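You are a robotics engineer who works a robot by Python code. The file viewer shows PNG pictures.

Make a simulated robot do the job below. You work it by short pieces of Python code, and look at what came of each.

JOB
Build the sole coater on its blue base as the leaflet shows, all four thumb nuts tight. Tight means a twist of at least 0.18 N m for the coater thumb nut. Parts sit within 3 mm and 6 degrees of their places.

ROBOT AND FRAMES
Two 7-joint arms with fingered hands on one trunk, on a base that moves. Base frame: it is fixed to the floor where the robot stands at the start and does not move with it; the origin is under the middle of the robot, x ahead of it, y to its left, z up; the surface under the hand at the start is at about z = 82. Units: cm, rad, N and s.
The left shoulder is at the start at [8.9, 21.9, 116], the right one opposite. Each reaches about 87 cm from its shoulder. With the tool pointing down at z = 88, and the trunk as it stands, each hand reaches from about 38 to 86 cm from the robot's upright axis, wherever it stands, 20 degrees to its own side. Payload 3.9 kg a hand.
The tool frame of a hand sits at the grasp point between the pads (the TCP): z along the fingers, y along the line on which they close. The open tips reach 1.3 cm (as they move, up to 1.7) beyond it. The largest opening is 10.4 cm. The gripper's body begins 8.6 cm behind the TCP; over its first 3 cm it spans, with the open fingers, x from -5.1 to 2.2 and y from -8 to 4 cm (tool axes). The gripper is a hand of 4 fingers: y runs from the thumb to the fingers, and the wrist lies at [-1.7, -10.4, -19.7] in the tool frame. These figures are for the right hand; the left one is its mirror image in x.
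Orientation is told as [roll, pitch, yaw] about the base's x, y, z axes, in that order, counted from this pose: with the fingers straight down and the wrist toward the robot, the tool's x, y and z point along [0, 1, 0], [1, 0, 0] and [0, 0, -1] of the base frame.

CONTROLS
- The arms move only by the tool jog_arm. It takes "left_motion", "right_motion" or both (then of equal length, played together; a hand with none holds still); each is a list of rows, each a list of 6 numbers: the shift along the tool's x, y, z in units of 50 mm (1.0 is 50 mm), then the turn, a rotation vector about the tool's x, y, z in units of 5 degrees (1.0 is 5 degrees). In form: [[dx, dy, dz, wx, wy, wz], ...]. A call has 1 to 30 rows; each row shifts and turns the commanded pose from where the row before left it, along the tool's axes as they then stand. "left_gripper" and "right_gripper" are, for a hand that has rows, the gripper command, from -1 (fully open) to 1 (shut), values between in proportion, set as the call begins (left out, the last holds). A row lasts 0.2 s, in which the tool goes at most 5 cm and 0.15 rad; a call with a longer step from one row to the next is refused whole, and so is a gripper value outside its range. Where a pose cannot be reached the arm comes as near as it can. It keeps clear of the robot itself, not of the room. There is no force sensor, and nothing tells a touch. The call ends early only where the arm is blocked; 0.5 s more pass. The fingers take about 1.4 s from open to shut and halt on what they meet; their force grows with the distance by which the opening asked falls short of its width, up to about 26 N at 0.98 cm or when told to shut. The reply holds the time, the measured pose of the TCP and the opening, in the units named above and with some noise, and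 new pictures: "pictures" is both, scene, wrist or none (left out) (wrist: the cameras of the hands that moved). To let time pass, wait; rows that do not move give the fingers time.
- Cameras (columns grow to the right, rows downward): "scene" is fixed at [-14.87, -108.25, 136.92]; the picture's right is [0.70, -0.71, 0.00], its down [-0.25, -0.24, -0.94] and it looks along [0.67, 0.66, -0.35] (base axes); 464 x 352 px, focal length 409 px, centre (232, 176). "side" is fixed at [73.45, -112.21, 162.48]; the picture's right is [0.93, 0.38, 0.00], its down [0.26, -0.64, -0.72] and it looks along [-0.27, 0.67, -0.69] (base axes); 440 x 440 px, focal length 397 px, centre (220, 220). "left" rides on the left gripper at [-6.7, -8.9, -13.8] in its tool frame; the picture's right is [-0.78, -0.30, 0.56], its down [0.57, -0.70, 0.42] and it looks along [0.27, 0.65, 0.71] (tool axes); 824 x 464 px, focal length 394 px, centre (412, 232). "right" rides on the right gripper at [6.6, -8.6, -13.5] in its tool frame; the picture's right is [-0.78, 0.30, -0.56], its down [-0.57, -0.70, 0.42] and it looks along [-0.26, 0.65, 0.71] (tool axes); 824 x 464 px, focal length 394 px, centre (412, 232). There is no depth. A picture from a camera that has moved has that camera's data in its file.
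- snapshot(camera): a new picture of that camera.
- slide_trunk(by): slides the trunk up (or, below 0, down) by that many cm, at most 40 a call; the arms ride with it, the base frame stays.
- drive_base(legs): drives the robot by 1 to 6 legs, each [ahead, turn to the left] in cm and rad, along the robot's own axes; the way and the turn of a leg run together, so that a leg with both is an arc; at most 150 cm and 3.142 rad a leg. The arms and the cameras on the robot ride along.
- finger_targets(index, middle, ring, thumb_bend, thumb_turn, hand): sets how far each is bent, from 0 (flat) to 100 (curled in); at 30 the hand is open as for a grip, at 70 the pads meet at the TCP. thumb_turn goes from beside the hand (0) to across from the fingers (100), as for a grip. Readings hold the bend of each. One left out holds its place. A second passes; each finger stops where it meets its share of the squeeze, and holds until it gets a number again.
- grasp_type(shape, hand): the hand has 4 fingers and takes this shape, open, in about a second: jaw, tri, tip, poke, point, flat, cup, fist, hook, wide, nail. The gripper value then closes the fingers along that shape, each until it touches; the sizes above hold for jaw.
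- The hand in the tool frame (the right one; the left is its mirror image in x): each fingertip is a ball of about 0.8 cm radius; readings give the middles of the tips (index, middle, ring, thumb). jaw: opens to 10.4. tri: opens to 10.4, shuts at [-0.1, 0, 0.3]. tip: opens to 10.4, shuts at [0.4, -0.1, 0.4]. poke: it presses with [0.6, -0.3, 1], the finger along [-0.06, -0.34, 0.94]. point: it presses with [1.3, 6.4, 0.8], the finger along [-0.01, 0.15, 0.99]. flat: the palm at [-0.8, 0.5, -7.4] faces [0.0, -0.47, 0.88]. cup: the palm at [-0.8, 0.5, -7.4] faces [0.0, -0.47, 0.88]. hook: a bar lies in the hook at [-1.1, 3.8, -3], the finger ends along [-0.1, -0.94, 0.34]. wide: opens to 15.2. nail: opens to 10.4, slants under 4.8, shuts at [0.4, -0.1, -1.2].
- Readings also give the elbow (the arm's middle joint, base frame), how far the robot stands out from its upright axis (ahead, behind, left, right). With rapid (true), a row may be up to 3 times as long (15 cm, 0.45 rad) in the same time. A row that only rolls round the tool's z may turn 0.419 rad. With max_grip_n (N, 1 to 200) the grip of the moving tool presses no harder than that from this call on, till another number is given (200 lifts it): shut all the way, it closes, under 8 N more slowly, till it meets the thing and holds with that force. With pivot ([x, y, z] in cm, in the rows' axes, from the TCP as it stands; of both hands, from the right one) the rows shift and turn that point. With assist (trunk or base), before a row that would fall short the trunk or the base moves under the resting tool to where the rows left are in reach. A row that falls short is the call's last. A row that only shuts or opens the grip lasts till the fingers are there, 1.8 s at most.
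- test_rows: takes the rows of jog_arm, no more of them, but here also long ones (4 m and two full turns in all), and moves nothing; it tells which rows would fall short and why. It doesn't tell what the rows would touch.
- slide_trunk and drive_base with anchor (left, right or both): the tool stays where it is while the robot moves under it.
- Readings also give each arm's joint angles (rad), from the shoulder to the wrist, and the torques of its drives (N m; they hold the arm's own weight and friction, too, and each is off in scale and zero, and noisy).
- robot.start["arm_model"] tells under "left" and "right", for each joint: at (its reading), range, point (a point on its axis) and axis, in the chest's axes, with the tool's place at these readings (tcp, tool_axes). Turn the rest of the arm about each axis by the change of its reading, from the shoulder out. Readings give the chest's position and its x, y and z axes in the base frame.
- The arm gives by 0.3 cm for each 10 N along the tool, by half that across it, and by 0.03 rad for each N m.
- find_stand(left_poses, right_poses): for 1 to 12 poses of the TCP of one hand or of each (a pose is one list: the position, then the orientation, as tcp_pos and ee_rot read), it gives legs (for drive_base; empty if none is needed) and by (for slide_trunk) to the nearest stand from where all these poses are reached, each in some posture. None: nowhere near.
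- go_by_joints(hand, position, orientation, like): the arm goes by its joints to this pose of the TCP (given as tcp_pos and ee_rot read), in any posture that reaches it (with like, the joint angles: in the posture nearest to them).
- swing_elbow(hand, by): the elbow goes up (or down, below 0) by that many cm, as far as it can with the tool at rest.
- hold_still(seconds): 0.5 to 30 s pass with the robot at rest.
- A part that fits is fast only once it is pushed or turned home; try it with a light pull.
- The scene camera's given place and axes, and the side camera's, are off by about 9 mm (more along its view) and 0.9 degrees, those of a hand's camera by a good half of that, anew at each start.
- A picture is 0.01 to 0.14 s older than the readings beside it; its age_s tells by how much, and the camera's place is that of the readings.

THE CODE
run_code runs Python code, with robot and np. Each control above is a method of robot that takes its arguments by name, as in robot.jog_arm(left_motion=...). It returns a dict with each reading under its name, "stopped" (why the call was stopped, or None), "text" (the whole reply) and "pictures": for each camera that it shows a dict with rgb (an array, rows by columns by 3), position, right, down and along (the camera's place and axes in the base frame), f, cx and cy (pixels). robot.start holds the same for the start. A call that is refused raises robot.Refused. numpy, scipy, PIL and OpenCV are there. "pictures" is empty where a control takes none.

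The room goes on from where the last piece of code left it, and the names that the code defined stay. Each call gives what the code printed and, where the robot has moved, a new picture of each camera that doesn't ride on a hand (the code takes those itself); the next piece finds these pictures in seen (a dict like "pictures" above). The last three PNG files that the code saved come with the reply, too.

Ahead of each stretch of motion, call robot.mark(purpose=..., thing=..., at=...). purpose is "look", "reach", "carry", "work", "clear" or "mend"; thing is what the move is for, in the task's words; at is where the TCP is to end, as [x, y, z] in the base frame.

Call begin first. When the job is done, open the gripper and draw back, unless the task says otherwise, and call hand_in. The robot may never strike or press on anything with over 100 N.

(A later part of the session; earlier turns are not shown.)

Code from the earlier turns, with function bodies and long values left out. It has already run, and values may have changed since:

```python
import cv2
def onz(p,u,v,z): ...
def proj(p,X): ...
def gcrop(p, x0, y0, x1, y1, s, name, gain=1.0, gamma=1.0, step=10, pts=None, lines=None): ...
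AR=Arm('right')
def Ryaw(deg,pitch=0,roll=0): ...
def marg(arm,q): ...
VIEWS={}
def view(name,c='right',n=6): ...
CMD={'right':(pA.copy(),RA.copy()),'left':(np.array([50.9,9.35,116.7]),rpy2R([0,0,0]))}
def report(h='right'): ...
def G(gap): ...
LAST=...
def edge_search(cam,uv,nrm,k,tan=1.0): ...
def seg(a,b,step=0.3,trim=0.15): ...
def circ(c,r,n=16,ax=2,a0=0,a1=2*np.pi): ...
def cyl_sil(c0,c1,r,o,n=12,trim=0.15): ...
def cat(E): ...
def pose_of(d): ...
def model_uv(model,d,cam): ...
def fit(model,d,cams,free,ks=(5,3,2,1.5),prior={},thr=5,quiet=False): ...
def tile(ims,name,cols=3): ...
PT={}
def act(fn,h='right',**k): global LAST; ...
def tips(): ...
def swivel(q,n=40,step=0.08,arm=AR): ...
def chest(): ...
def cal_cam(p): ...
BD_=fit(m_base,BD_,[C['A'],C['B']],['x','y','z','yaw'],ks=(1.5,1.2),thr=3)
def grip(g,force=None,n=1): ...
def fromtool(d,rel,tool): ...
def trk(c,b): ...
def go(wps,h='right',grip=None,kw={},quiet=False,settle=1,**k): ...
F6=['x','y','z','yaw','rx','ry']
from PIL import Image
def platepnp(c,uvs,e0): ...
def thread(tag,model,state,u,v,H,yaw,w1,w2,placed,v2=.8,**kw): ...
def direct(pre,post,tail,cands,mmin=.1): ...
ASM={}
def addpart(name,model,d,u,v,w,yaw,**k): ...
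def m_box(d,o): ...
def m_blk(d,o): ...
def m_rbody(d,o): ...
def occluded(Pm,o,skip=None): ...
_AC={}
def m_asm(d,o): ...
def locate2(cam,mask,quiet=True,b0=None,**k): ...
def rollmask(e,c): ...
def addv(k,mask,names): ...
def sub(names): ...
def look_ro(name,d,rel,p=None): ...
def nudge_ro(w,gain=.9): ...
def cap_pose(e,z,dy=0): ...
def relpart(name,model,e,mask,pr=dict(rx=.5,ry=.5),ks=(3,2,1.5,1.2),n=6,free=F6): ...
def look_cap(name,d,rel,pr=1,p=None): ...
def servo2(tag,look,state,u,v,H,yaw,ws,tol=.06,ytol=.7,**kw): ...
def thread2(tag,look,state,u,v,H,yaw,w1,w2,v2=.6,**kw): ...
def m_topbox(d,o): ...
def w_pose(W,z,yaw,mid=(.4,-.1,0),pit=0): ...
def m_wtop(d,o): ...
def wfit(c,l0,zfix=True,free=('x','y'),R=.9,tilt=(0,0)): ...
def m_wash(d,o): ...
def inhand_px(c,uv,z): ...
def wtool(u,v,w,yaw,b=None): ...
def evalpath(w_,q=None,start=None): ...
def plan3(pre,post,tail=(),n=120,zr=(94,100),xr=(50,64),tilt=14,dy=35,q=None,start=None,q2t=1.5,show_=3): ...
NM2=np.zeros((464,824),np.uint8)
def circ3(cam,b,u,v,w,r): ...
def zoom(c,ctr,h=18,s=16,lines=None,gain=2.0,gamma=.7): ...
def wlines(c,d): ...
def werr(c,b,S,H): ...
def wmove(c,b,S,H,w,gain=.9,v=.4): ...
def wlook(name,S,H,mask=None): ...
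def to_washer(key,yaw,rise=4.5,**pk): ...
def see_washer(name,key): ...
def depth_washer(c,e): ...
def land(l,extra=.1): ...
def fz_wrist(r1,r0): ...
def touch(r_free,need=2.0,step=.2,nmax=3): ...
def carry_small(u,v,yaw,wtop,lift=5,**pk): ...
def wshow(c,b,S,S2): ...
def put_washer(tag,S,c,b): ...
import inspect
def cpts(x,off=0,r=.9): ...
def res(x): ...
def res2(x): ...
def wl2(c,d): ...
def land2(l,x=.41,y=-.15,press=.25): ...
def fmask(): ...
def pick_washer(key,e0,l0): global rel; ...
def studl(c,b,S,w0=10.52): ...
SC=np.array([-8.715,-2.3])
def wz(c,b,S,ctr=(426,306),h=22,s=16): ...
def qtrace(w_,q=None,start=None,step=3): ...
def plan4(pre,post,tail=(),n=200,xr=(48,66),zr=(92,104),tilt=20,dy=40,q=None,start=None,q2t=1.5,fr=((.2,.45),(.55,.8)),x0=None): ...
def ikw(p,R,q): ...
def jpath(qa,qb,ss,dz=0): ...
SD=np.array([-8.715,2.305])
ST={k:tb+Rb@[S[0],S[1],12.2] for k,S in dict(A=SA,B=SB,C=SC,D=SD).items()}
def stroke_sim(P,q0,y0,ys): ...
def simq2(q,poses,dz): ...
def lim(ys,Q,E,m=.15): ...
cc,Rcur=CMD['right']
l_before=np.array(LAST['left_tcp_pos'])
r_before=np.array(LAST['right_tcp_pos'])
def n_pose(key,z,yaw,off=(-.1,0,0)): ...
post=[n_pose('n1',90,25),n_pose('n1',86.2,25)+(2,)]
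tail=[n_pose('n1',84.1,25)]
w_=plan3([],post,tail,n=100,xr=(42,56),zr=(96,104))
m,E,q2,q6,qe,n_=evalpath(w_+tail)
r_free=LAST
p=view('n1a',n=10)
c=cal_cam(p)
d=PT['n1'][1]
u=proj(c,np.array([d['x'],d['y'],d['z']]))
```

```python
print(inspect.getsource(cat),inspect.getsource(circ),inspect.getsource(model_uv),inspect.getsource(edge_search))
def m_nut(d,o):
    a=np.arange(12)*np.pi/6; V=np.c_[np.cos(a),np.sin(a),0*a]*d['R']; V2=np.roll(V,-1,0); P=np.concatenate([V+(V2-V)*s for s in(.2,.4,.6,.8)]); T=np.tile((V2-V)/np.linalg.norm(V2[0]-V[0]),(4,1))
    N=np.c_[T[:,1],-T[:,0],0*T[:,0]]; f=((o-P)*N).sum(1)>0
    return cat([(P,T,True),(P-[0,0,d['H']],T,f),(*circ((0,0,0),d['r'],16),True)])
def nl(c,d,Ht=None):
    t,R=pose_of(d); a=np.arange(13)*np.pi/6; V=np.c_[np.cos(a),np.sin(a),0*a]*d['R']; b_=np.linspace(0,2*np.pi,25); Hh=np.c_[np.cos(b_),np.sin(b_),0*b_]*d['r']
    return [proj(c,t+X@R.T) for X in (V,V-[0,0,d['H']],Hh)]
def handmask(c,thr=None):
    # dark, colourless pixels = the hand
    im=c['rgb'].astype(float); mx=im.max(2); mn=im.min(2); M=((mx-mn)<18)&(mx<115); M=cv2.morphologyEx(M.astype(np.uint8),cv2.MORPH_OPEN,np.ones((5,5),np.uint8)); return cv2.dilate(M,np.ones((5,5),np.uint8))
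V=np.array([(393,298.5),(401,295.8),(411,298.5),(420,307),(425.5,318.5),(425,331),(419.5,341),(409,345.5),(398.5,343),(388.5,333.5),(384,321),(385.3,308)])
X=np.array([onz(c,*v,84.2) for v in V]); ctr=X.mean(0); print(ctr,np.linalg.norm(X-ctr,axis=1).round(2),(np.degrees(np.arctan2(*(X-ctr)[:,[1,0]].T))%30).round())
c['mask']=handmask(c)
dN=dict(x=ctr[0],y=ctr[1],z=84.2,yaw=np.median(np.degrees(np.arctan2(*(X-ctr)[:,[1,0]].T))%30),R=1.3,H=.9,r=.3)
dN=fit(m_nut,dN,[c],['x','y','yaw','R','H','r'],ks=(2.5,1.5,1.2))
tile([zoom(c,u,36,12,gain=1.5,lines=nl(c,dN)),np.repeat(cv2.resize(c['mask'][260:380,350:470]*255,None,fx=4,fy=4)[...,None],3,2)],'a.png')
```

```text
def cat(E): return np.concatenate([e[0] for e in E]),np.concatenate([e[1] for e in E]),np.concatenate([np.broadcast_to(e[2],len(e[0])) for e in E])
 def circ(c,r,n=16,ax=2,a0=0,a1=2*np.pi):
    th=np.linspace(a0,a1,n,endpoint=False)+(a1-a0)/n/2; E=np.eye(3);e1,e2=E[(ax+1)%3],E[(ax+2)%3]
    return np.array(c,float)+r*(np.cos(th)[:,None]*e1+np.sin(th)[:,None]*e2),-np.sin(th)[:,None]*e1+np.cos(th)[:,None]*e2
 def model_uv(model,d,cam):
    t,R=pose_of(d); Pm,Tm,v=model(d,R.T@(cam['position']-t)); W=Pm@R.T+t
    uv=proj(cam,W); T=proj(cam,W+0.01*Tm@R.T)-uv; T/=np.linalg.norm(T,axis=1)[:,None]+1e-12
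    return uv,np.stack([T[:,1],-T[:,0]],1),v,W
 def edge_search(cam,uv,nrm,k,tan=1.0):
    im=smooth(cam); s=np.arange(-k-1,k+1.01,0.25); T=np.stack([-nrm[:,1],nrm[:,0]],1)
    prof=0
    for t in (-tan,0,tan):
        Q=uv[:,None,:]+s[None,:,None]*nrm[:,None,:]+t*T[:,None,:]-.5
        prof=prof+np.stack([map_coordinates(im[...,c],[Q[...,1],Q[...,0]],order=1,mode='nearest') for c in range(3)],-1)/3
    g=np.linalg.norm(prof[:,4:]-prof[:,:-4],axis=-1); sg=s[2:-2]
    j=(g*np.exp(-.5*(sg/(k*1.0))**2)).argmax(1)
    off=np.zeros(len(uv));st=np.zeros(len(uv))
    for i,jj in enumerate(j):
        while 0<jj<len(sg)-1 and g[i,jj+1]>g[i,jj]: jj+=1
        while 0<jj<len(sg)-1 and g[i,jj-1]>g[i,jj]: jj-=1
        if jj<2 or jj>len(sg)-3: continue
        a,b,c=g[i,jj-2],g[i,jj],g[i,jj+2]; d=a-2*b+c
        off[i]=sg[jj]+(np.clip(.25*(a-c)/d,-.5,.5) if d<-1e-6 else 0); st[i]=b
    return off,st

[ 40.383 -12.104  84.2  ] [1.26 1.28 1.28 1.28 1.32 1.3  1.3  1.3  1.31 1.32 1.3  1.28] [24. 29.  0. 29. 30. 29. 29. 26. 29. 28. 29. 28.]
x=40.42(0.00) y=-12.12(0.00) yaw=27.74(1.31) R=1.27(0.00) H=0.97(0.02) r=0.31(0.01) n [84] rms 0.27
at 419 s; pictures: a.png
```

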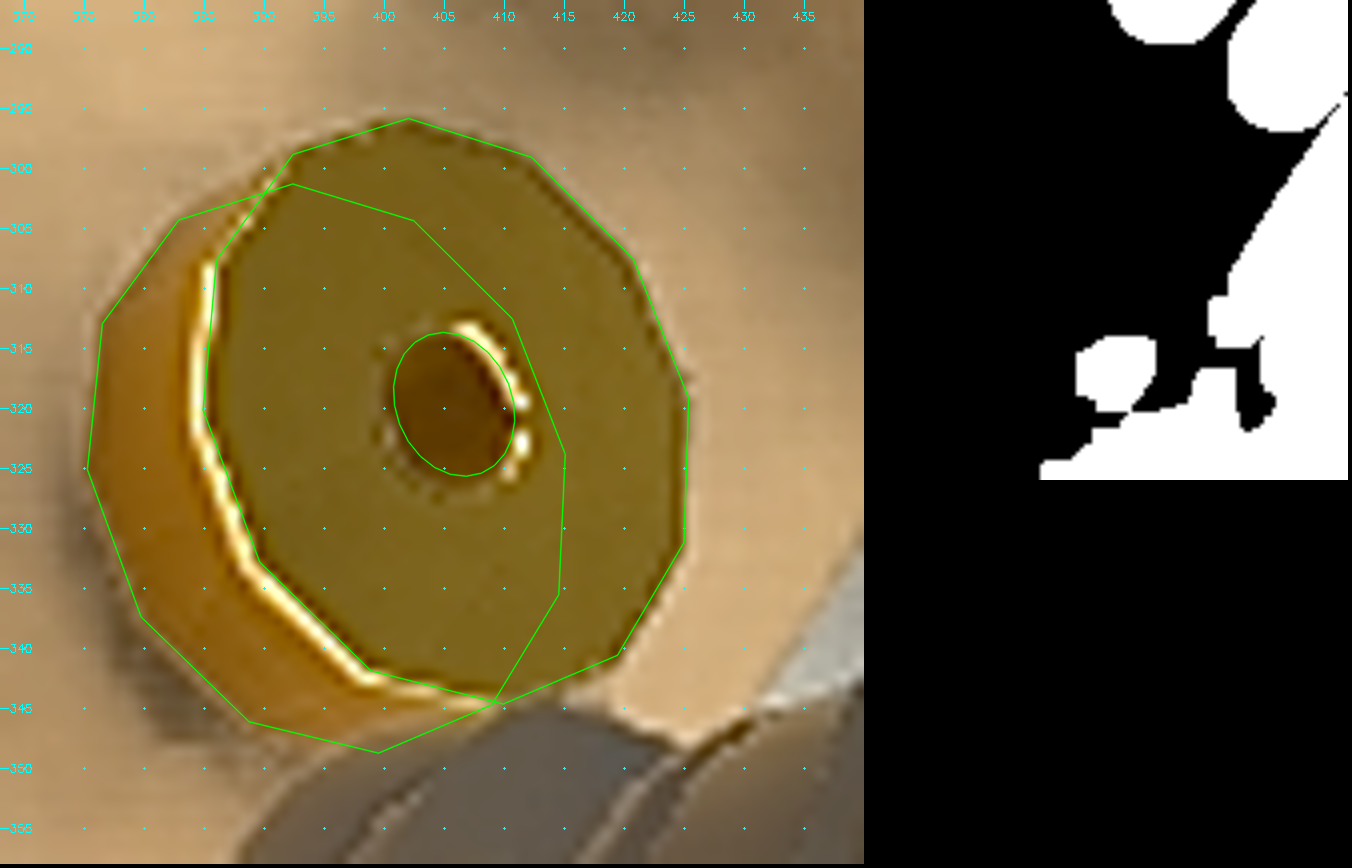

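```python
dN.update(x=40.39,y=-12.11,R=1.295,H=.95,r=.31); t,R=c['tool']; l=R.T@(pose_of(dN)[0]-t); print(l)
def n_down(l,ztop=-.02,xy=(-.05,0.0)):
    cc,Rcur=CMD['right']; tg=cc+Rcur@(l-[xy[0],xy[1],ztop]); go([(tg+[0,0,1.2],Rcur,1.),(tg,Rcur,.7)],rad=.4); print('Fz',round(fz_wrist(LAST,r_free),1))
robot.mark(purpose='reach',thing='thumb nut',at=[40.4,-12.1,84.2])
n_down(l)
def see_nut(name,d0,free=['x','y','yaw'],ks=(5,3,2,1.5),pr={},n=8):
    p=view(name,n=n); c=cal_cam(p); c['mask']=handmask(c); e=fit(m_nut,d0,[c],free,ks=ks,prior=pr); t,R=c['tool']; l=R.T@(pose_of(e)[0]-t); print('in tool',l.round(2)); return c,e,l
c,e,l=see_nut('n1b',dN); print(tips().tolist())
tile([zoom(c,proj(c,pose_of(e)[0]),55,8,gain=1.5,lines=nl(c,e))],'a.png')
```

```text
[-0.14   0.098  2.086]
t=420.4 right tcp [ 40.31 -12.09  84.03] ypr [24.9  0.   0.2] err [-0.05  0.05 -0.06] rerr [ 0.16  0.07 -0.13] gap 4.16 stop None q [-0.47  0.67 -0.52  2.21 -0.02 -0.86  0.54] ch 130.73
Fz 3.7
x=40.27(0.00) y=-12.10(0.00) yaw=27.28(1.24) n [84] rms 0.31
in tool [-0.03 -0.01 -0.08]
[[0.96, 2.87, 0.44], [-1.09, 2.86, 0.36], [-3.03, -0.71, -5.41], [0.01, -3.04, 0.25]]
at 420 s; pictures: scene, side, a.png
```

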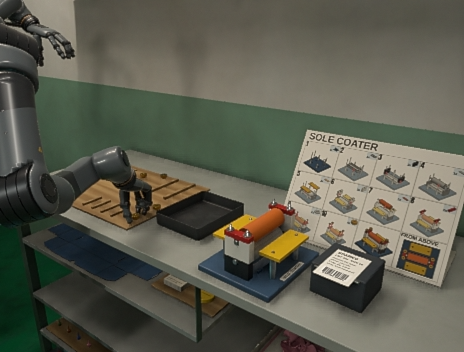

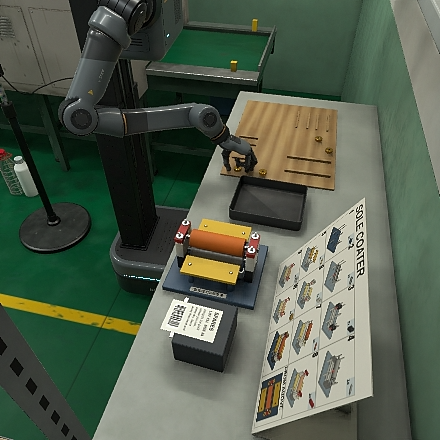

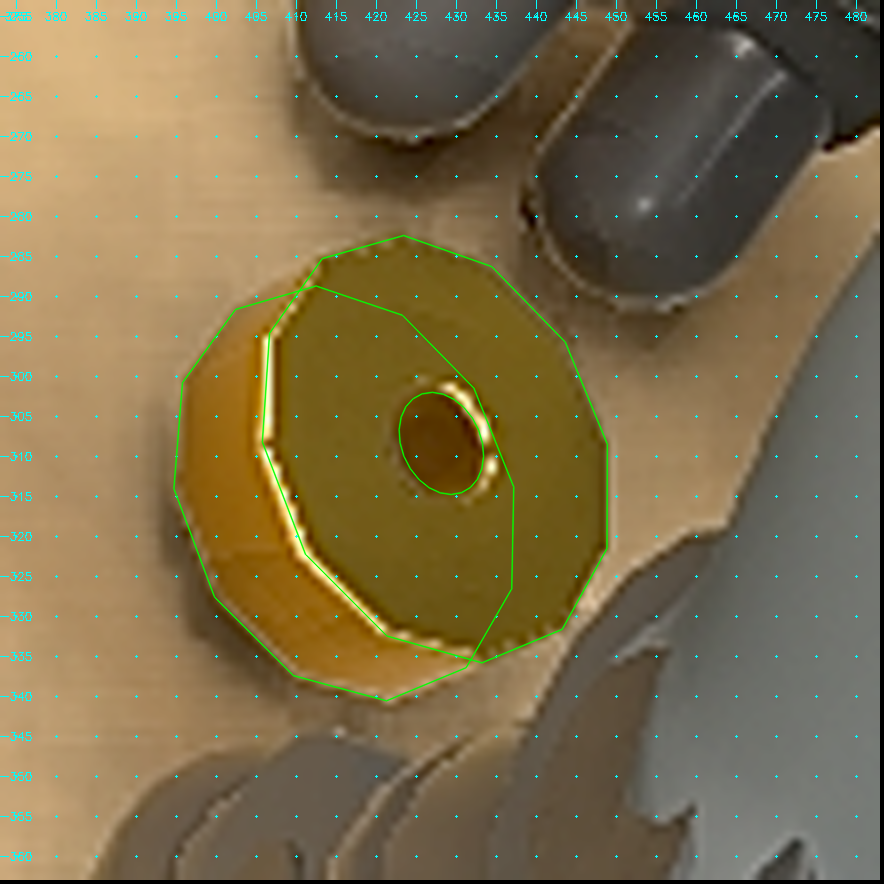

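```python
dN=dict(e)
grip(1,force=8)
cA,eA,lA=see_nut('n1c',dN,ks=(4,2.5,1.5))
robot.mark(purpose='carry',thing='thumb nut',at=ST['C'].round(1).tolist())
cc,Rcur=CMD['right']; go([(cc+[0,0,2.5],Rcur,1.2)]); print(tips().tolist())
relN=relof(eA,cA['tool']) if 'relof' in globals() else None
t,R=cA['tool']; te,Re=pose_of(eA); relN=(R.T@(te-t),R.T@Re)
p=view('n1d',n=10); c=cal_cam(p); c['mask']=handmask(c)
e=fit(m_nut,fromtool(dN,relN,c['tool']),[c],F6,ks=(3,2,1.5,1.2),prior=dict(z=.15,rx=5,ry=5)); t,R=c['tool']; te,Re=pose_of(e); print((R.T@(te-t)).round(2),(R.T@Re[:,2]).round(3))
tile([zoom(cA,(428,308),45,8,gain=1.5,lines=nl(cA,eA)),zoom(c,(428,308),45,8,gain=1.5,lines=nl(c,e))],'a.png')
```

```text
t=421.1 right tcp [ 40.45 -12.03  84.13] ypr [24.9 -0.1  0.2] err [0.09 0.11 0.04] rerr [ 0.2  -0.03 -0.13] gap 2.96 stop None q [-0.47  0.67 -0.52  2.21 -0.02 -0.86  0.54] ch 130.73
 tips [[0.89, 2.5, 0.45], [-1.12, 2.11, 0.41], [-3.03, -0.71, -5.41], [0.08, -2.4, 0.29]] [56.0, 60.0, 95.0, 58.0, 100.0]
x=40.29(0.01) y=-12.14(0.01) yaw=35.04(1.13) n [65] rms 0.33
in tool [-0.04 -0.12 -0.06]
t=422.6 right tcp [ 40.39 -12.13  86.52] ypr [24.9  0.2  0.1] err [ 0.03  0.01 -0.07] rerr [ 0.03  0.2  -0.08] gap 1.84 stop None q [-0.48  0.7  -0.5   2.29  0.01 -0.92  0.53] ch 130.73
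[[0.82, 1.58, 0.51], [-1.1, 1.53, 0.44], [-3.02, -0.68, -6.1], [0.05, -2.05, 0.3]]
x=40.72(0.06) y=-12.16(0.01) z=86.34(0.07) yaw=27.15(1.73) rx=1.13(0.55) ry=0.47(0.81) n [47] rms 0.24
[-0.19  0.24  0.24] [-0.018  0.006 -1.   ]
at 423 s; pictures: scene, side, a.png
```

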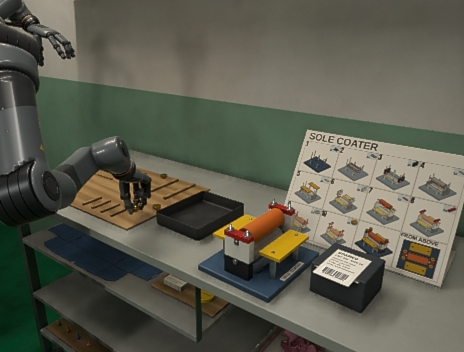

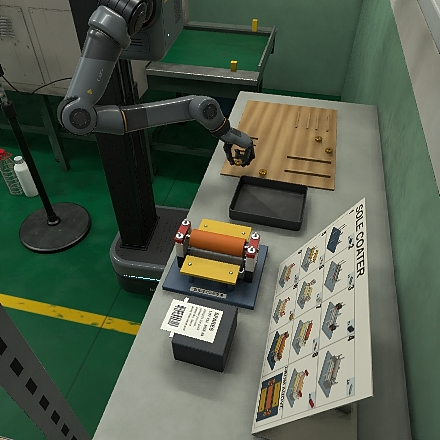

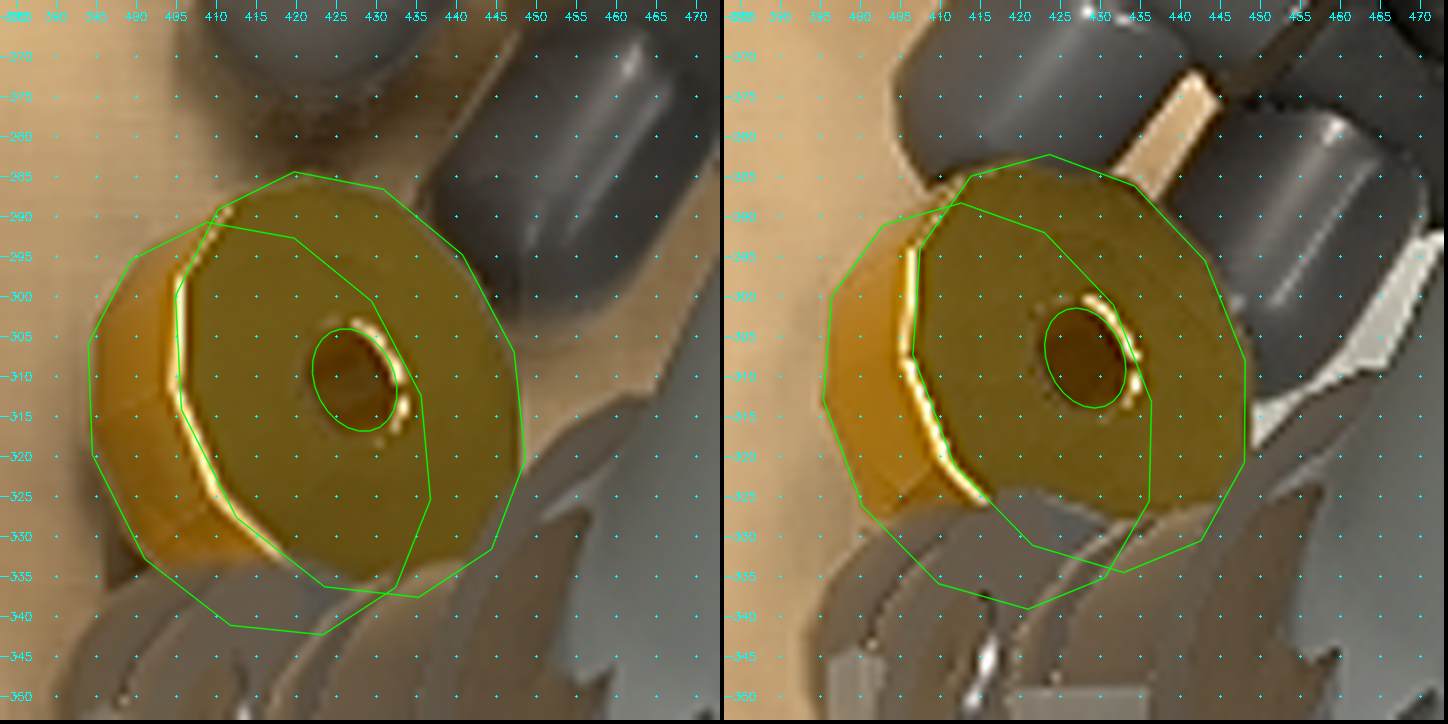

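```python
def m_nuts(d,o):
    a=np.arange(12)*np.pi/6; V=np.c_[np.cos(a),np.sin(a),0*a]*d['R']; V2=np.roll(V,-1,0); P=np.concatenate([V+(V2-V)*s for s in(.15,.3,.43,.57,.7,.85)]); T=np.tile((V2-V)/np.linalg.norm(V2[0]-V[0]),(6,1))
    N=np.c_[T[:,1],-T[:,0],0*T[:,0]]; f=((o-P)*N).sum(1)>0
    return cat([(P,T,~f),(P-[0,0,d['H']],T,f),(*circ((0,0,0),d['r'],16),True)])
def goldmask(c,dil=2):
    im=c['rgb'].astype(float); r,g,b_=im[...,0],im[...,1],im[...,2]; grey=((r-b_)<0.22*r+6)&(r<135)
    M=cv2.morphologyEx(grey.astype(np.uint8),cv2.MORPH_OPEN,np.ones((3,3),np.uint8)); return cv2.dilate(M,np.ones((2*dil+1,2*dil+1),np.uint8))
ims=[]
for nm,d0 in(('n1a',dict(dN,x=40.39,y=-12.11)),('n1b',dN),('n1c',dict(eA,yaw=27.5))):
    c_=cal_cam(VIEWS[nm]); c_['mask']=goldmask(c_); e_=fit(m_nuts,d0,[c_],['x','y','yaw','R','H','r'],ks=(2,1.5,1.2)); 
    if nm=='n1b': eB=e_
c['mask']=goldmask(c); t,R=c['tool']
for pr in(dict(rx=.5,ry=.5),dict(rx=5,ry=5)):
    e_=fit(m_nuts,dict(e,R=eB['R'],H=eB['H'],r=eB['r'],rx=0,ry=0),[c],F6,ks=(2,1.5,1.2),prior=pr); te,Re=pose_of(e_); print((R.T@(te-t)).round(2),(R.T@Re[:,2]).round(3),proj(c,te))
cB=cal_cam(VIEWS['n1b'])
tile([zoom(cB,(424,308),32,11,gain=1.5),zoom(c,(424,308),32,11,gain=1.5),zoom(cB,(424,308),32,11,gain=1.5,lines=nl(cB,eB)),zoom(c,(424,308),32,11,gain=1.5,lines=nl(c,e_))],'a.png',cols=2)
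```

```text
x=40.37(0.01) y=-12.11(0.00) yaw=28.34(1.03) R=1.31(0.00) H=0.83(0.02) r=0.31(0.01) n [84] rms 0.15
x=40.25(0.01) y=-12.09(0.00) yaw=27.93(0.95) R=1.30(0.00) H=0.92(0.02) r=0.31(0.01) n [88] rms 0.17
x=40.24(0.01) y=-12.14(0.00) yaw=28.00(1.45) R=1.32(0.01) H=0.82(0.02) r=0.31(0.01) n [64] rms 0.21
x=40.72(0.06) y=-12.16(0.01) z=86.33(0.07) yaw=27.88(1.76) rx=-0.23(0.46) ry=-0.17(0.46) n [39] rms 0.20
[-0.19  0.24  0.25] [ 0.006 -0.006 -1.   ] [427.983 307.694]
x=40.77(0.07) y=-12.16(0.01) z=86.25(0.09) yaw=27.63(1.81) rx=-1.54(1.07) ry=-1.14(1.09) n [40] rms 0.18
[-0.21  0.29  0.33] [ 0.028 -0.024 -0.999] [427.747 307.599]
at 423 s; pictures: a.png
```

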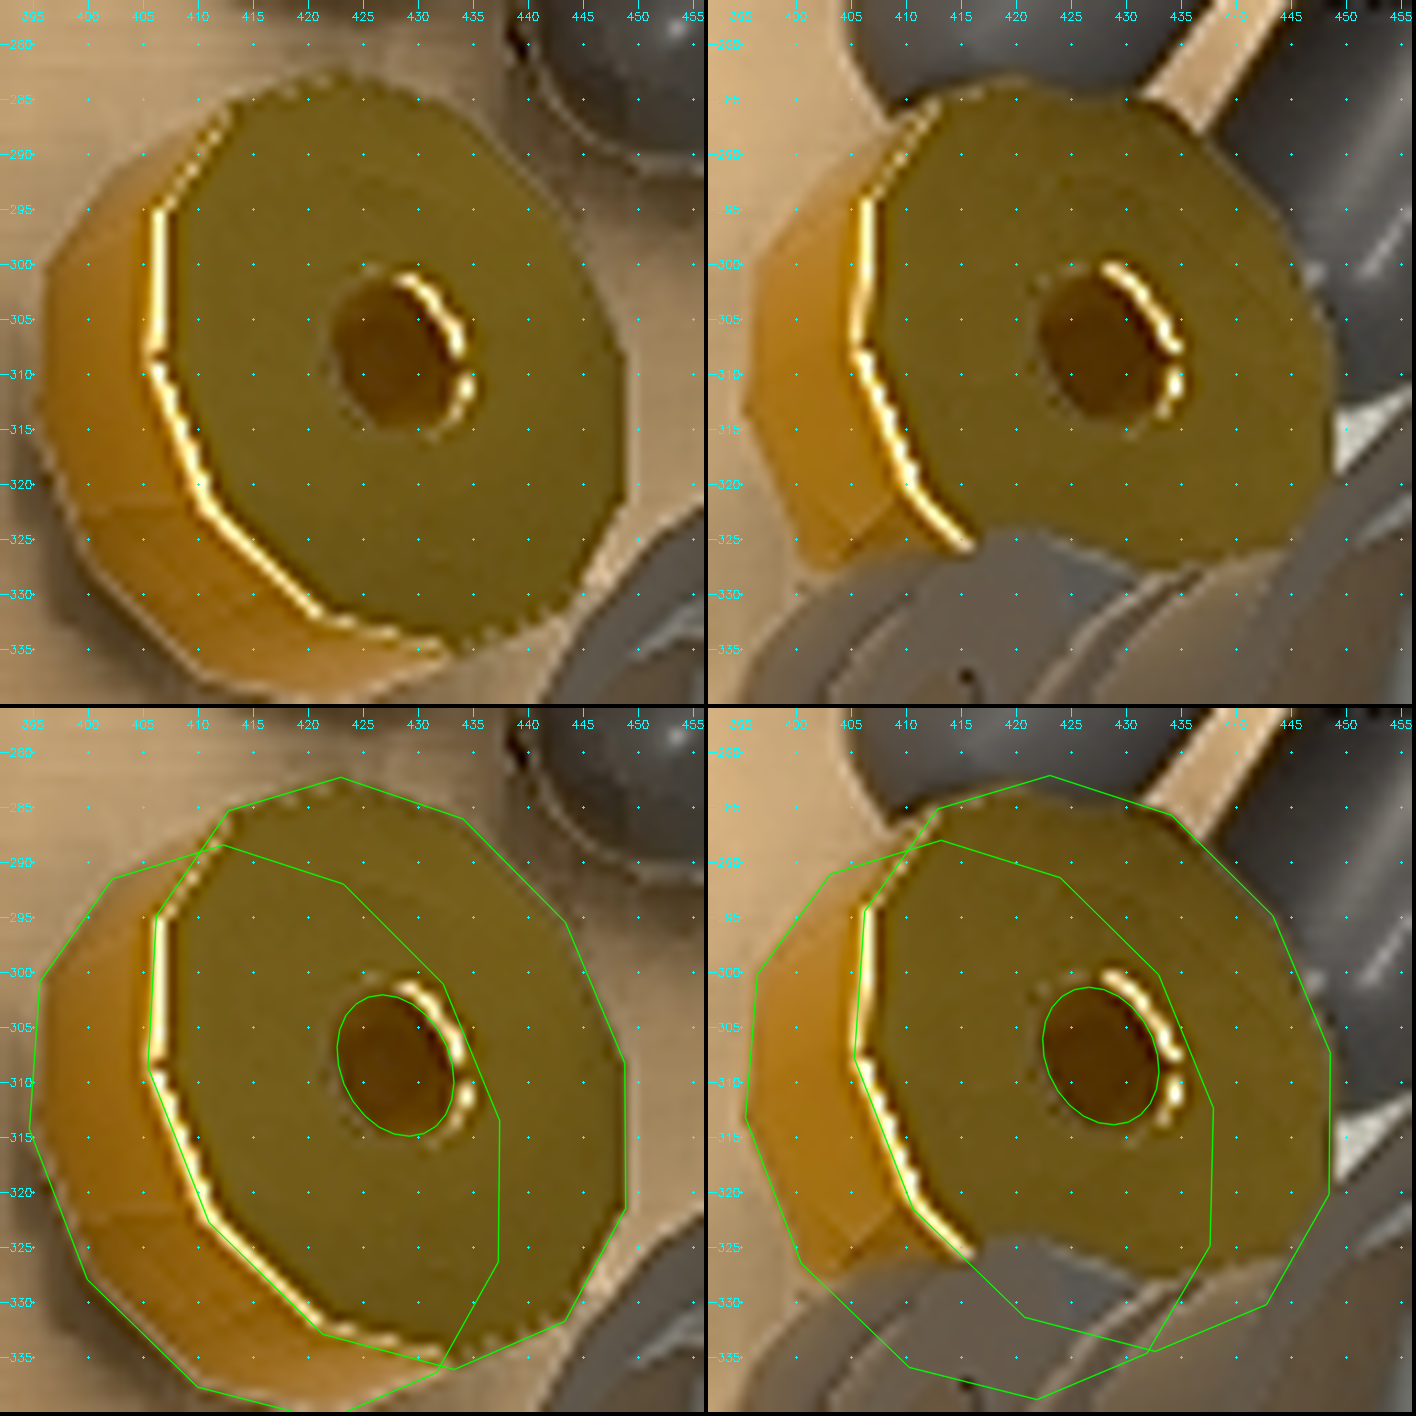

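```python
dN.update(R=1.3,H=.9,r=.31)
relN=(inhand_px(c,(428.0,307.6),-.05),relN[1]); print(relN[0])
hm=np.zeros((464,824),np.uint8)
for nm in('n1b','n1d'): hm|=handmask(cal_cam(VIEWS[nm]))
hm[:,:378]=0; hm[:140]=0; TRM=cv2.dilate(hm|(NM2>0).astype(np.uint8),np.ones((7,7),np.uint8)); cv2.circle(TRM,(422,311),36,1,-1)
Image.fromarray((c['rgb']*(1-.6*TRM[...,None])).astype(np.uint8)).save('a.png')
def ntool(S,wtop,yaw,b=None):
    t,R=pose_of(BD_ if b is None else b); Rt=Ryaw(yaw); return t+R@[S[0],S[1],wtop]-Rt@relN[0],Rt
cc,Rcur=CMD['right']; Y0=60; end=ntool(SC,14.2,Y0); pre=[(cc+[0,0,3],Rcur,2.5)]; post=[(end[0]+[1,4,2.2],end[1]),end+(1.5,)]; tail=[ntool(SC,12.5,Y0)]
w_=plan3(pre,post,tail,n=100,xr=(44,58),zr=(95,101))
qtrace(w_+tail); m,E,q2,q6,qe,n_=evalpath(w_+tail)
dn=np.arange(Y0,-231,-5.); Q,E_=stroke_sim(tail[0][0],qe,0,dn); print(lim(dn,Q,E_)); print(Q[::6].round(2))
up=np.arange(Y0,160,5.); print(lim(up,*stroke_sim(tail[0][0],qe,0,up)))
```

```text
[-0.025  0.039 -0.05 ]
via [50.3  0.5 95.3  3.1  2.6 -3.9] marg 0.13 q2 1.42 q6 -0.66 [-0.69  1.23  0.55  1.44  2.03 -1.31 -1.47] 18
[ 40. -12.  88.] [25.  0.  0.] [-0.48  0.71 -0.49  2.33  0.03 -0.96  0.53] 0.18
[ 44. -20.  92.] [33.  1. -2.] [-0.5   1.01 -0.21  2.37  0.5  -0.86  0.34] 0.15
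[ 50. -30.  95.] [43.  2. -4.] [-0.57  1.38  0.08  2.18  1.2  -0.67 -0.13] 0.33
[ 46. -40.  97.] [52.  1. -2.] [-0.83  1.31  0.5   1.99  1.8  -0.87 -0.85] 0.32
[ 43. -51. 100.] [59.  0. -0.] [-0.82  1.23  0.67  1.69  2.02 -1.24 -1.28] 0.34
[ 41. -55.  98.] [60.  0.  0.] [-0.75  1.23  0.62  1.51  2.04 -1.32 -1.42] 0.4
[ 41. -56.  96.] [60.  0.  0.] [-0.69  1.23  0.55  1.44  2.03 -1.31 -1.47] 0.46
(np.float64(25.0), array([-0.989,  1.146,  0.663,  1.741,  1.876, -0.834, -0.843]))
[[-0.69  1.23  0.55  1.44  2.03 -1.31 -1.47]
 [-0.95  1.15  0.66  1.7   1.91 -0.91 -0.95]
 [-1.12  1.11  0.62  1.94  1.38 -0.57 -0.06]
 [-0.97  0.92  0.52  2.05  0.65 -0.81  0.79]
 [-0.78  0.83  0.42  2.07  0.35 -1.23  1.3 ]
 [-0.55  0.81  0.34  1.99  0.26 -1.66  1.69]
 [-0.39  0.93  0.24  1.85  0.45 -1.97  2.18]
 [-0.32  1.28  0.05  1.7   1.08 -1.98  2.83]
 [-0.03  1.38 -0.19  1.3   1.47 -1.98  2.97]
 [ 1.33  1.37 -2.54  0.87  2.81 -1.61  2.97]]
(np.float64(115.0), array([-0.212,  1.338,  0.132,  1.189,  1.891, -1.835, -2.233]))
at 423 s; pictures: a.png
```

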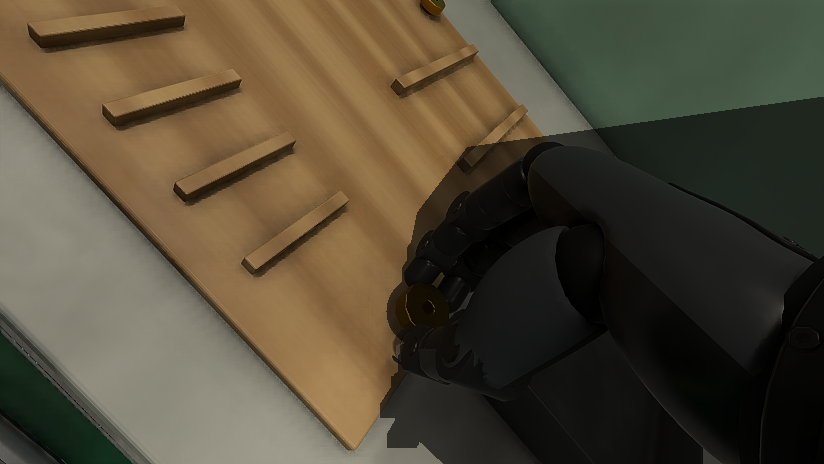

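```python
def stroke_tail(S,y0,y1,wtop=12.5): 
    P=ntool(S,wtop,y0)[0]; return [(P,Ryaw(y)) for y in np.linspace(y0,y1,4)]
for Y0 in(70,):
    end=ntool(SC,14.2,Y0); post=[(end[0]+[1,4,2.2],end[1]),end+(1.5,)]; tail=stroke_tail(SC,Y0,-100)
    w_=plan3(pre,post,tail,n=200,xr=(42,58),zr=(94,101),tilt=22,dy=45)
    qtrace(w_+tail)
```

```text
via [48.2  0.4 94.2 -3.1 11.6 11.6] marg 0.13 q2 1.24 q6 -0.72 [-0.4   0.69  0.36  1.93  0.13 -1.81  1.69] 42
[ 40. -12.  88.] [25.  0.  0.] [-0.48  0.71 -0.49  2.33  0.03 -0.95  0.53] 0.18
[ 44. -19.  92.] [31.  6.  6.] [-0.42  1.03 -0.18  2.33  0.73 -0.97  0.33] 0.18
[ 47. -29.  95.] [42. 10. 10.] [-0.42  1.24  0.12  2.09  1.45 -1.02 -0.2 ] 0.42
[ 45. -41.  97.] [56.  4.  6.] [-0.64  1.18  0.47  1.92  1.76 -1.19 -0.86] 0.51
[ 42. -51. 100.] [69.  0.  1.] [-0.63  1.16  0.64  1.62  1.92 -1.46 -1.38] 0.52
[ 41. -55.  98.] [70.  0.  0.] [-0.58  1.17  0.6   1.45  1.92 -1.52 -1.53] 0.48
[ 41. -56.  96.] [60.  0.  0.] [-0.61  1.12  0.6   1.46  1.89 -1.41 -1.43] 0.54
[ 41. -56.  96.] [38.  0.  0.] [-0.76  1.04  0.68  1.64  1.8  -1.15 -1.07] 0.39
[ 41. -56.  96.] [17.  0.  0.] [-0.9   0.98  0.68  1.83  1.6  -0.88 -0.6 ] 0.25
[ 41. -56.  96.] [-5.  0.  0.] [-0.99  0.95  0.62  1.97  1.17 -0.72  0.05] 0.17
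[ 41. -56.  96.] [-27.   0.   0.] [-0.9   0.83  0.55  2.05  0.7  -0.86  0.62] 0.25
[ 41. -56.  96.] [-49.   0.   0.] [-0.77  0.75  0.48  2.08  0.4  -1.13  1.02] 0.38
[ 41. -56.  96.] [-71.   0.   0.] [-0.63  0.71  0.41  2.05  0.23 -1.43  1.34] 0.46
[ 41. -56.  96.] [-92.   0.   0.] [-0.46  0.69  0.37  1.97  0.15 -1.72  1.61] 0.29
[ 41. -56.  96.] [-100.    0.    0.] [-0.4   0.69  0.36  1.93  0.13 -1.81  1.69] 0.2
at 423 s; pictures: none, as the robot has not moved
```

```python
robot.mark(purpose='carry',thing='thumb nut',at=ntool(SC,13,Y0)[0].round(1).tolist())
go(w_,v=3.7); print(tips().tolist())
HN=1.33
def nerr(c,b,S):
    t,R=c['tool']; tb,Rb=pose_of(b); X=Rb.T@(t+R@(relN[0]-relN[1][:,2]*HN)-tb); return X-[S[0],S[1],0]   # lower mouth of the nut
def nlook(name,S,n=8):
    p=view(name,n=n); c=cal_cam(p); b=locate2(c,TRM,quiet=False); print('err',nerr(c,b,S).round(3),end=' '); trk(c,b); return c,b
def nz(c,b,S,h=45,s=8): return zoom(c,(415,312),h,s,gain=1.6,lines=nl(c,fromtool(dN,relN,c['tool']))+studl(c,b,S,10.8)+[circ3(c,b,*S[:2],10.8,.9)])
c,b=nlook('n1e',SC)
tile([zoom(c,(415,312),45,8,gain=1.6),nz(c,b,SC)],'a.png'); Image.fromarray(c['rgb']).save('b.png')
```

```text
t=426.8 right tcp [ 41.15 -55.61  97.76] ypr [70.1  0.2 -0.2] err [0.07 0.17 0.03] rerr [-0.22 -0.1   0.13] gap 1.74 stop None q [-0.53  1.13  0.61  1.42  1.86 -1.57 -1.54] ch 130.72
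[[0.82, 1.58, 0.51], [-1.1, 1.53, 0.44], [-3.01, -0.44, -6.53], [-0.02, -1.92, 0.28]]
x=49.57(0.01) y=-52.35(0.01) z=83.59(0.02) yaw=6.94(0.07) rx=0.32(0.05) ry=-0.06(0.06) n [104] rms 0.27
err [-0.03   0.172 12.869] true-cmd [-0.054  0.182 -0.001] [-0.55 -0.03  0.05]
at 427 s; pictures: scene, side, a.png, b.png
```

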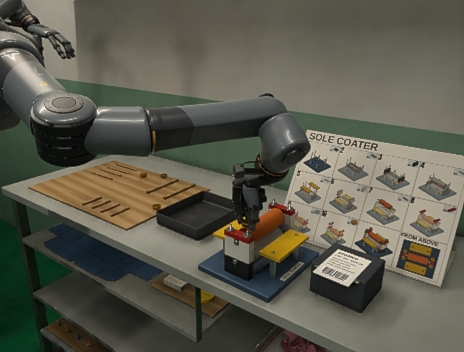

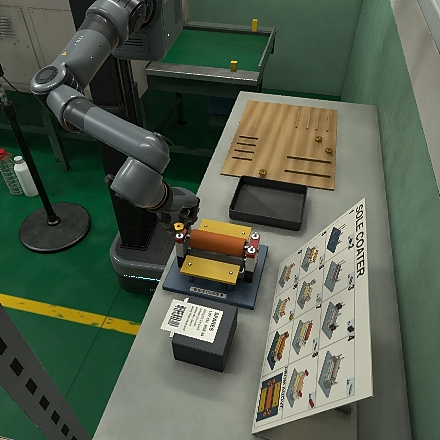

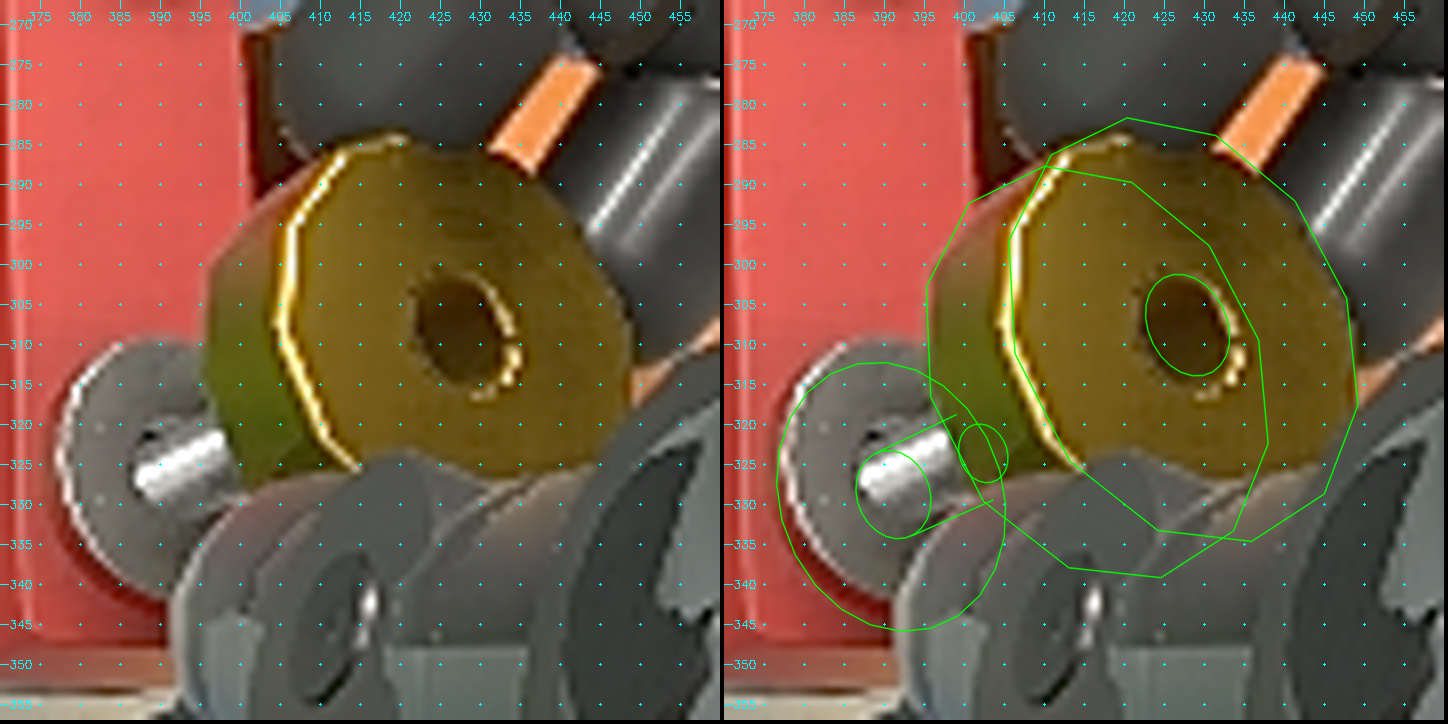

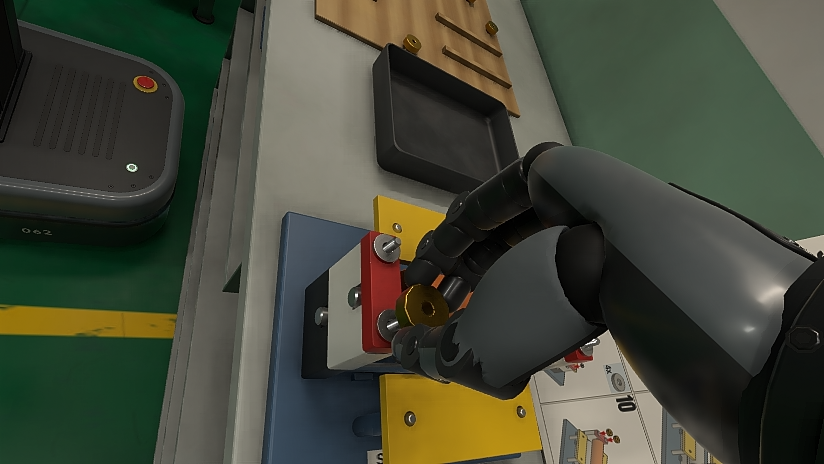

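```python
print([ (a if not hasattr(a,'__len__') else len(a)) for a in ASM])
uv,n,v,W=model_uv(m_asm,b,c)
im=gcrop(c,260,190,540,464,4,None,1.5,.8,0,lines=[circ3(c,b,*S[:2],10.8,.9) for S in(SC,SD)]+[circ3(c,b,*S[:2],11.97,.19) for S in(SC,SD)])
for q_ in uv[v]:
    ok=0<=q_[0]<824 and 0<=q_[1]<464 and TRM[int(q_[1]),int(q_[0])]==0
    if ok: cv2.circle(im,(int((q_[0]-260)*4),int((q_[1]-190)*4)),2,(255,0,255),-1)
Image.fromarray(im).save('a.png')
```

```text
[2, 2, 2, 3, 3, 3, 2, 2, 2, 3]
at 427 s; pictures: a.png
```

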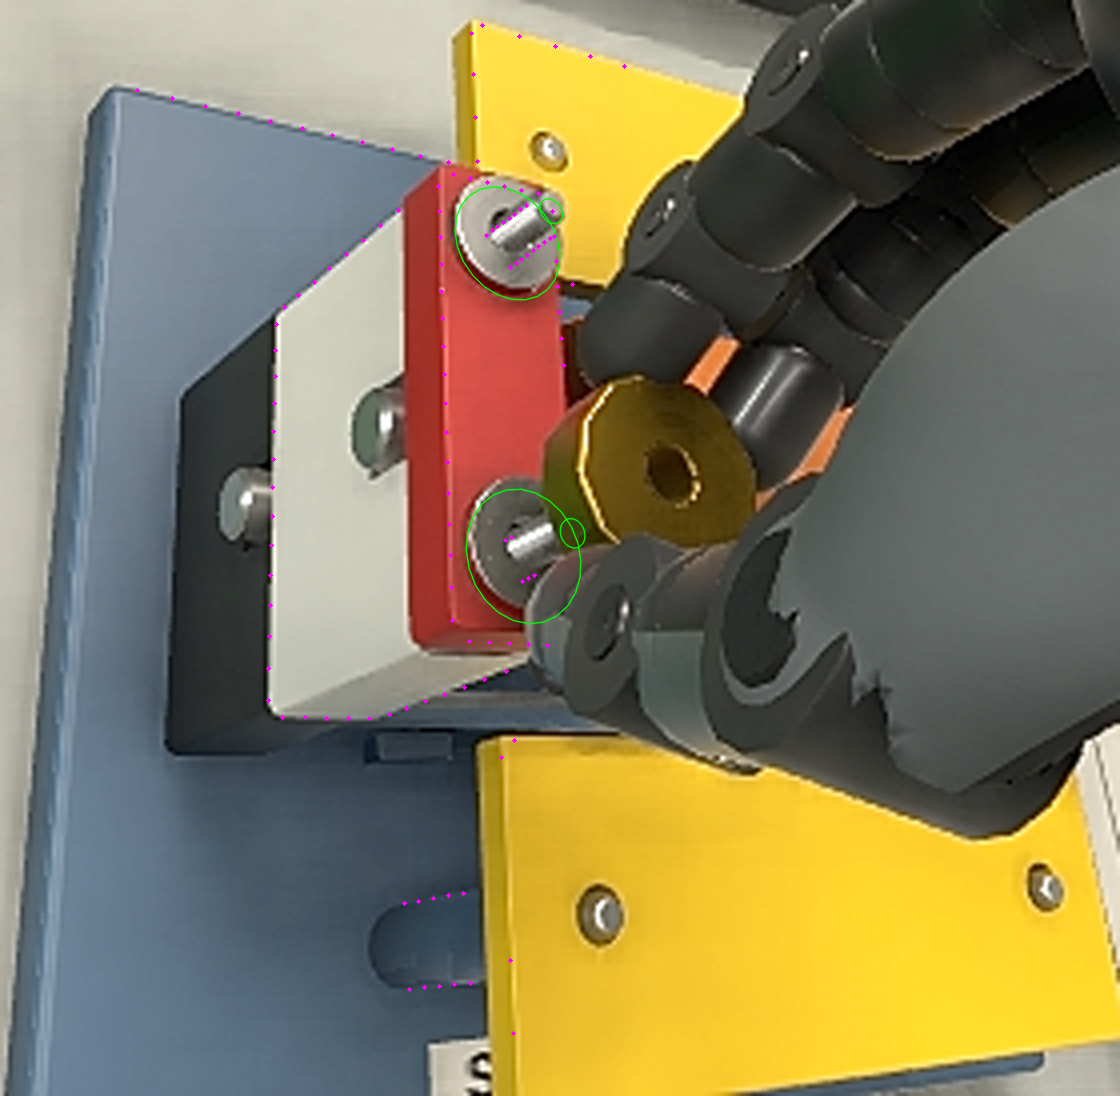

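```python
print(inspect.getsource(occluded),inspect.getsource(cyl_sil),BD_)
STUD=dict(A=np.array([8.7,-2.3]),B=np.array([8.7,2.3]),C=np.array([-8.7,-2.3]),D=np.array([-8.7,2.3])); NUTS={}
def m_fix(d,o):
    E=[]
    for a in(1,-1):
        for b_ in(1,-1):
            E+=cyl_sil((a*5,b_*6.6,.2),(a*5,b_*6.6,5.4),.7,o,6)
    for s in(1,-1):
        E.append((*seg((-BD_['hx'],s*BD_['hy'],-.04),(BD_['hx'],s*BD_['hy'],-.04),20,.6),s*o[1]<BD_['hy']))
        E.append((*seg((s*BD_['hx'],-BD_['hy'],-.04),(s*BD_['hx'],BD_['hy'],-.04),20,.6),s*o[0]<BD_['hx']))
    P,T,v=cat(E); key=('fix',tuple(np.round(o*2)))
    if key not in _AC: _AC[key]=occluded(P,o,None)
    E=[(P,T,v&~_AC[key])]
    for k,S in STUD.items():
        if k in NUTS:
            Pc,Tc=circ((*S,NUTS[k]),1.28,36); f=((o-Pc)[:,:2]*(Pc[:,:2]-S)).sum(1)>0; E+=[(Pc,Tc,~f),(Pc-[0,0,.88],Tc,f)]
        else:
            Pc,Tc=circ((*S,10.8),.905,32); f=((o-Pc)[:,:2]*(Pc[:,:2]-S)).sum(1)>0; dv=(o[:2]-S)/np.linalg.norm(o[:2]-S); beh=(np.abs((Pc[:,:2]-S)@[dv[1],-dv[0]])<.4)&~f
            E+=[(Pc,Tc,~beh),(*circ((*S,11.97),.19,10),True)]+cyl_sil((*S,10.95),(*S,11.8),.295,o,6)
    return cat(E)
def locate3(c,mask,b0=None,quiet=False,ks=(4,2.5,1.5,1.2)):
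    c=dict(c); c['mask']=mask; b=dict(x=BD_['x'],y=BD_['y']+.05,z=83.6,yaw=6.87,rx=0,ry=0) if b0 is None else b0
    return fit(m_fix,b,[c],F6,ks=ks,thr=4,prior=dict(x=.15,y=.15,z=.08,yaw=.12,rx=.12,ry=.12),quiet=quiet)
b=locate3(c,TRM); print(nerr(c,b,STUD['C']))
def fixshow(c,b,box,s=4):
    uv,n,v,W=model_uv(m_fix,b,c); im=gcrop(c,*box,s,None,1.5,.8,0)
    for q_ in uv[v]:
        if 0<=q_[0]<824 and 0<=q_[1]<464: cv2.circle(im,(int((q_[0]-box[0])*s),int((q_[1]-box[1])*s)),1,(255,0,255) if TRM[int(q_[1]),int(q_[0])]==0 else (0,255,0),-1)
    return im
tile([fixshow(c,b,(340,220,450,360),7)],'a.png')
```

```text
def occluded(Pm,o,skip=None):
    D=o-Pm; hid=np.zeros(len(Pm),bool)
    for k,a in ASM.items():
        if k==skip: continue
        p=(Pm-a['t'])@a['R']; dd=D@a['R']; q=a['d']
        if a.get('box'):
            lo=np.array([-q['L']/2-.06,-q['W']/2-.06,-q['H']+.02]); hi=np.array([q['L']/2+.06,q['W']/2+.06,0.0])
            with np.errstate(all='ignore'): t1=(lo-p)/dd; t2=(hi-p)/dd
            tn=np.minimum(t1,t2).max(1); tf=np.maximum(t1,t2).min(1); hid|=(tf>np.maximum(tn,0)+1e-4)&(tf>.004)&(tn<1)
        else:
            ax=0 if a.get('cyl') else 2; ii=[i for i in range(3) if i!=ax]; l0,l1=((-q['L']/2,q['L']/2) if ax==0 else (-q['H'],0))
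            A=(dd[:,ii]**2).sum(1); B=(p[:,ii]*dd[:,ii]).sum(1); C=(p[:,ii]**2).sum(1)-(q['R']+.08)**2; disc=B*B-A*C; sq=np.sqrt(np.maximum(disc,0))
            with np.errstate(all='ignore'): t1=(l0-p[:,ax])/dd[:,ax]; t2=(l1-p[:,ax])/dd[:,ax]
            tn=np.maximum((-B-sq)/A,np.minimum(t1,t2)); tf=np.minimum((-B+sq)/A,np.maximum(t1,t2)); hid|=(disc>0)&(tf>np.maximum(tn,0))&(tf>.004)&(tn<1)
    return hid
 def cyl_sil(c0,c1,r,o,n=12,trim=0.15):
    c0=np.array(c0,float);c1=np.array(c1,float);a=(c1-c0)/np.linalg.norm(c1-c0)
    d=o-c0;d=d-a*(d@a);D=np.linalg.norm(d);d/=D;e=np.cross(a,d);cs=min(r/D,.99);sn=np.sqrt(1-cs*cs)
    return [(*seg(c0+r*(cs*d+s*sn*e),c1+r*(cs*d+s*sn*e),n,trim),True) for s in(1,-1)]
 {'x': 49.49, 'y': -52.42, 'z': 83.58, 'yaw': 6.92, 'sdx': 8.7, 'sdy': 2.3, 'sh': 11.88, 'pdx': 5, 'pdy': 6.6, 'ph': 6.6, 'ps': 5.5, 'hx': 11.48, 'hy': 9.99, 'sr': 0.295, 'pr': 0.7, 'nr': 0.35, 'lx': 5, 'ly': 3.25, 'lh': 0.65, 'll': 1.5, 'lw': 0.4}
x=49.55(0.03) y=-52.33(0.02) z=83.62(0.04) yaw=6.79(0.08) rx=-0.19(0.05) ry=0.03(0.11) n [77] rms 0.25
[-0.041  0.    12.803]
at 427 s; pictures: a.png
```

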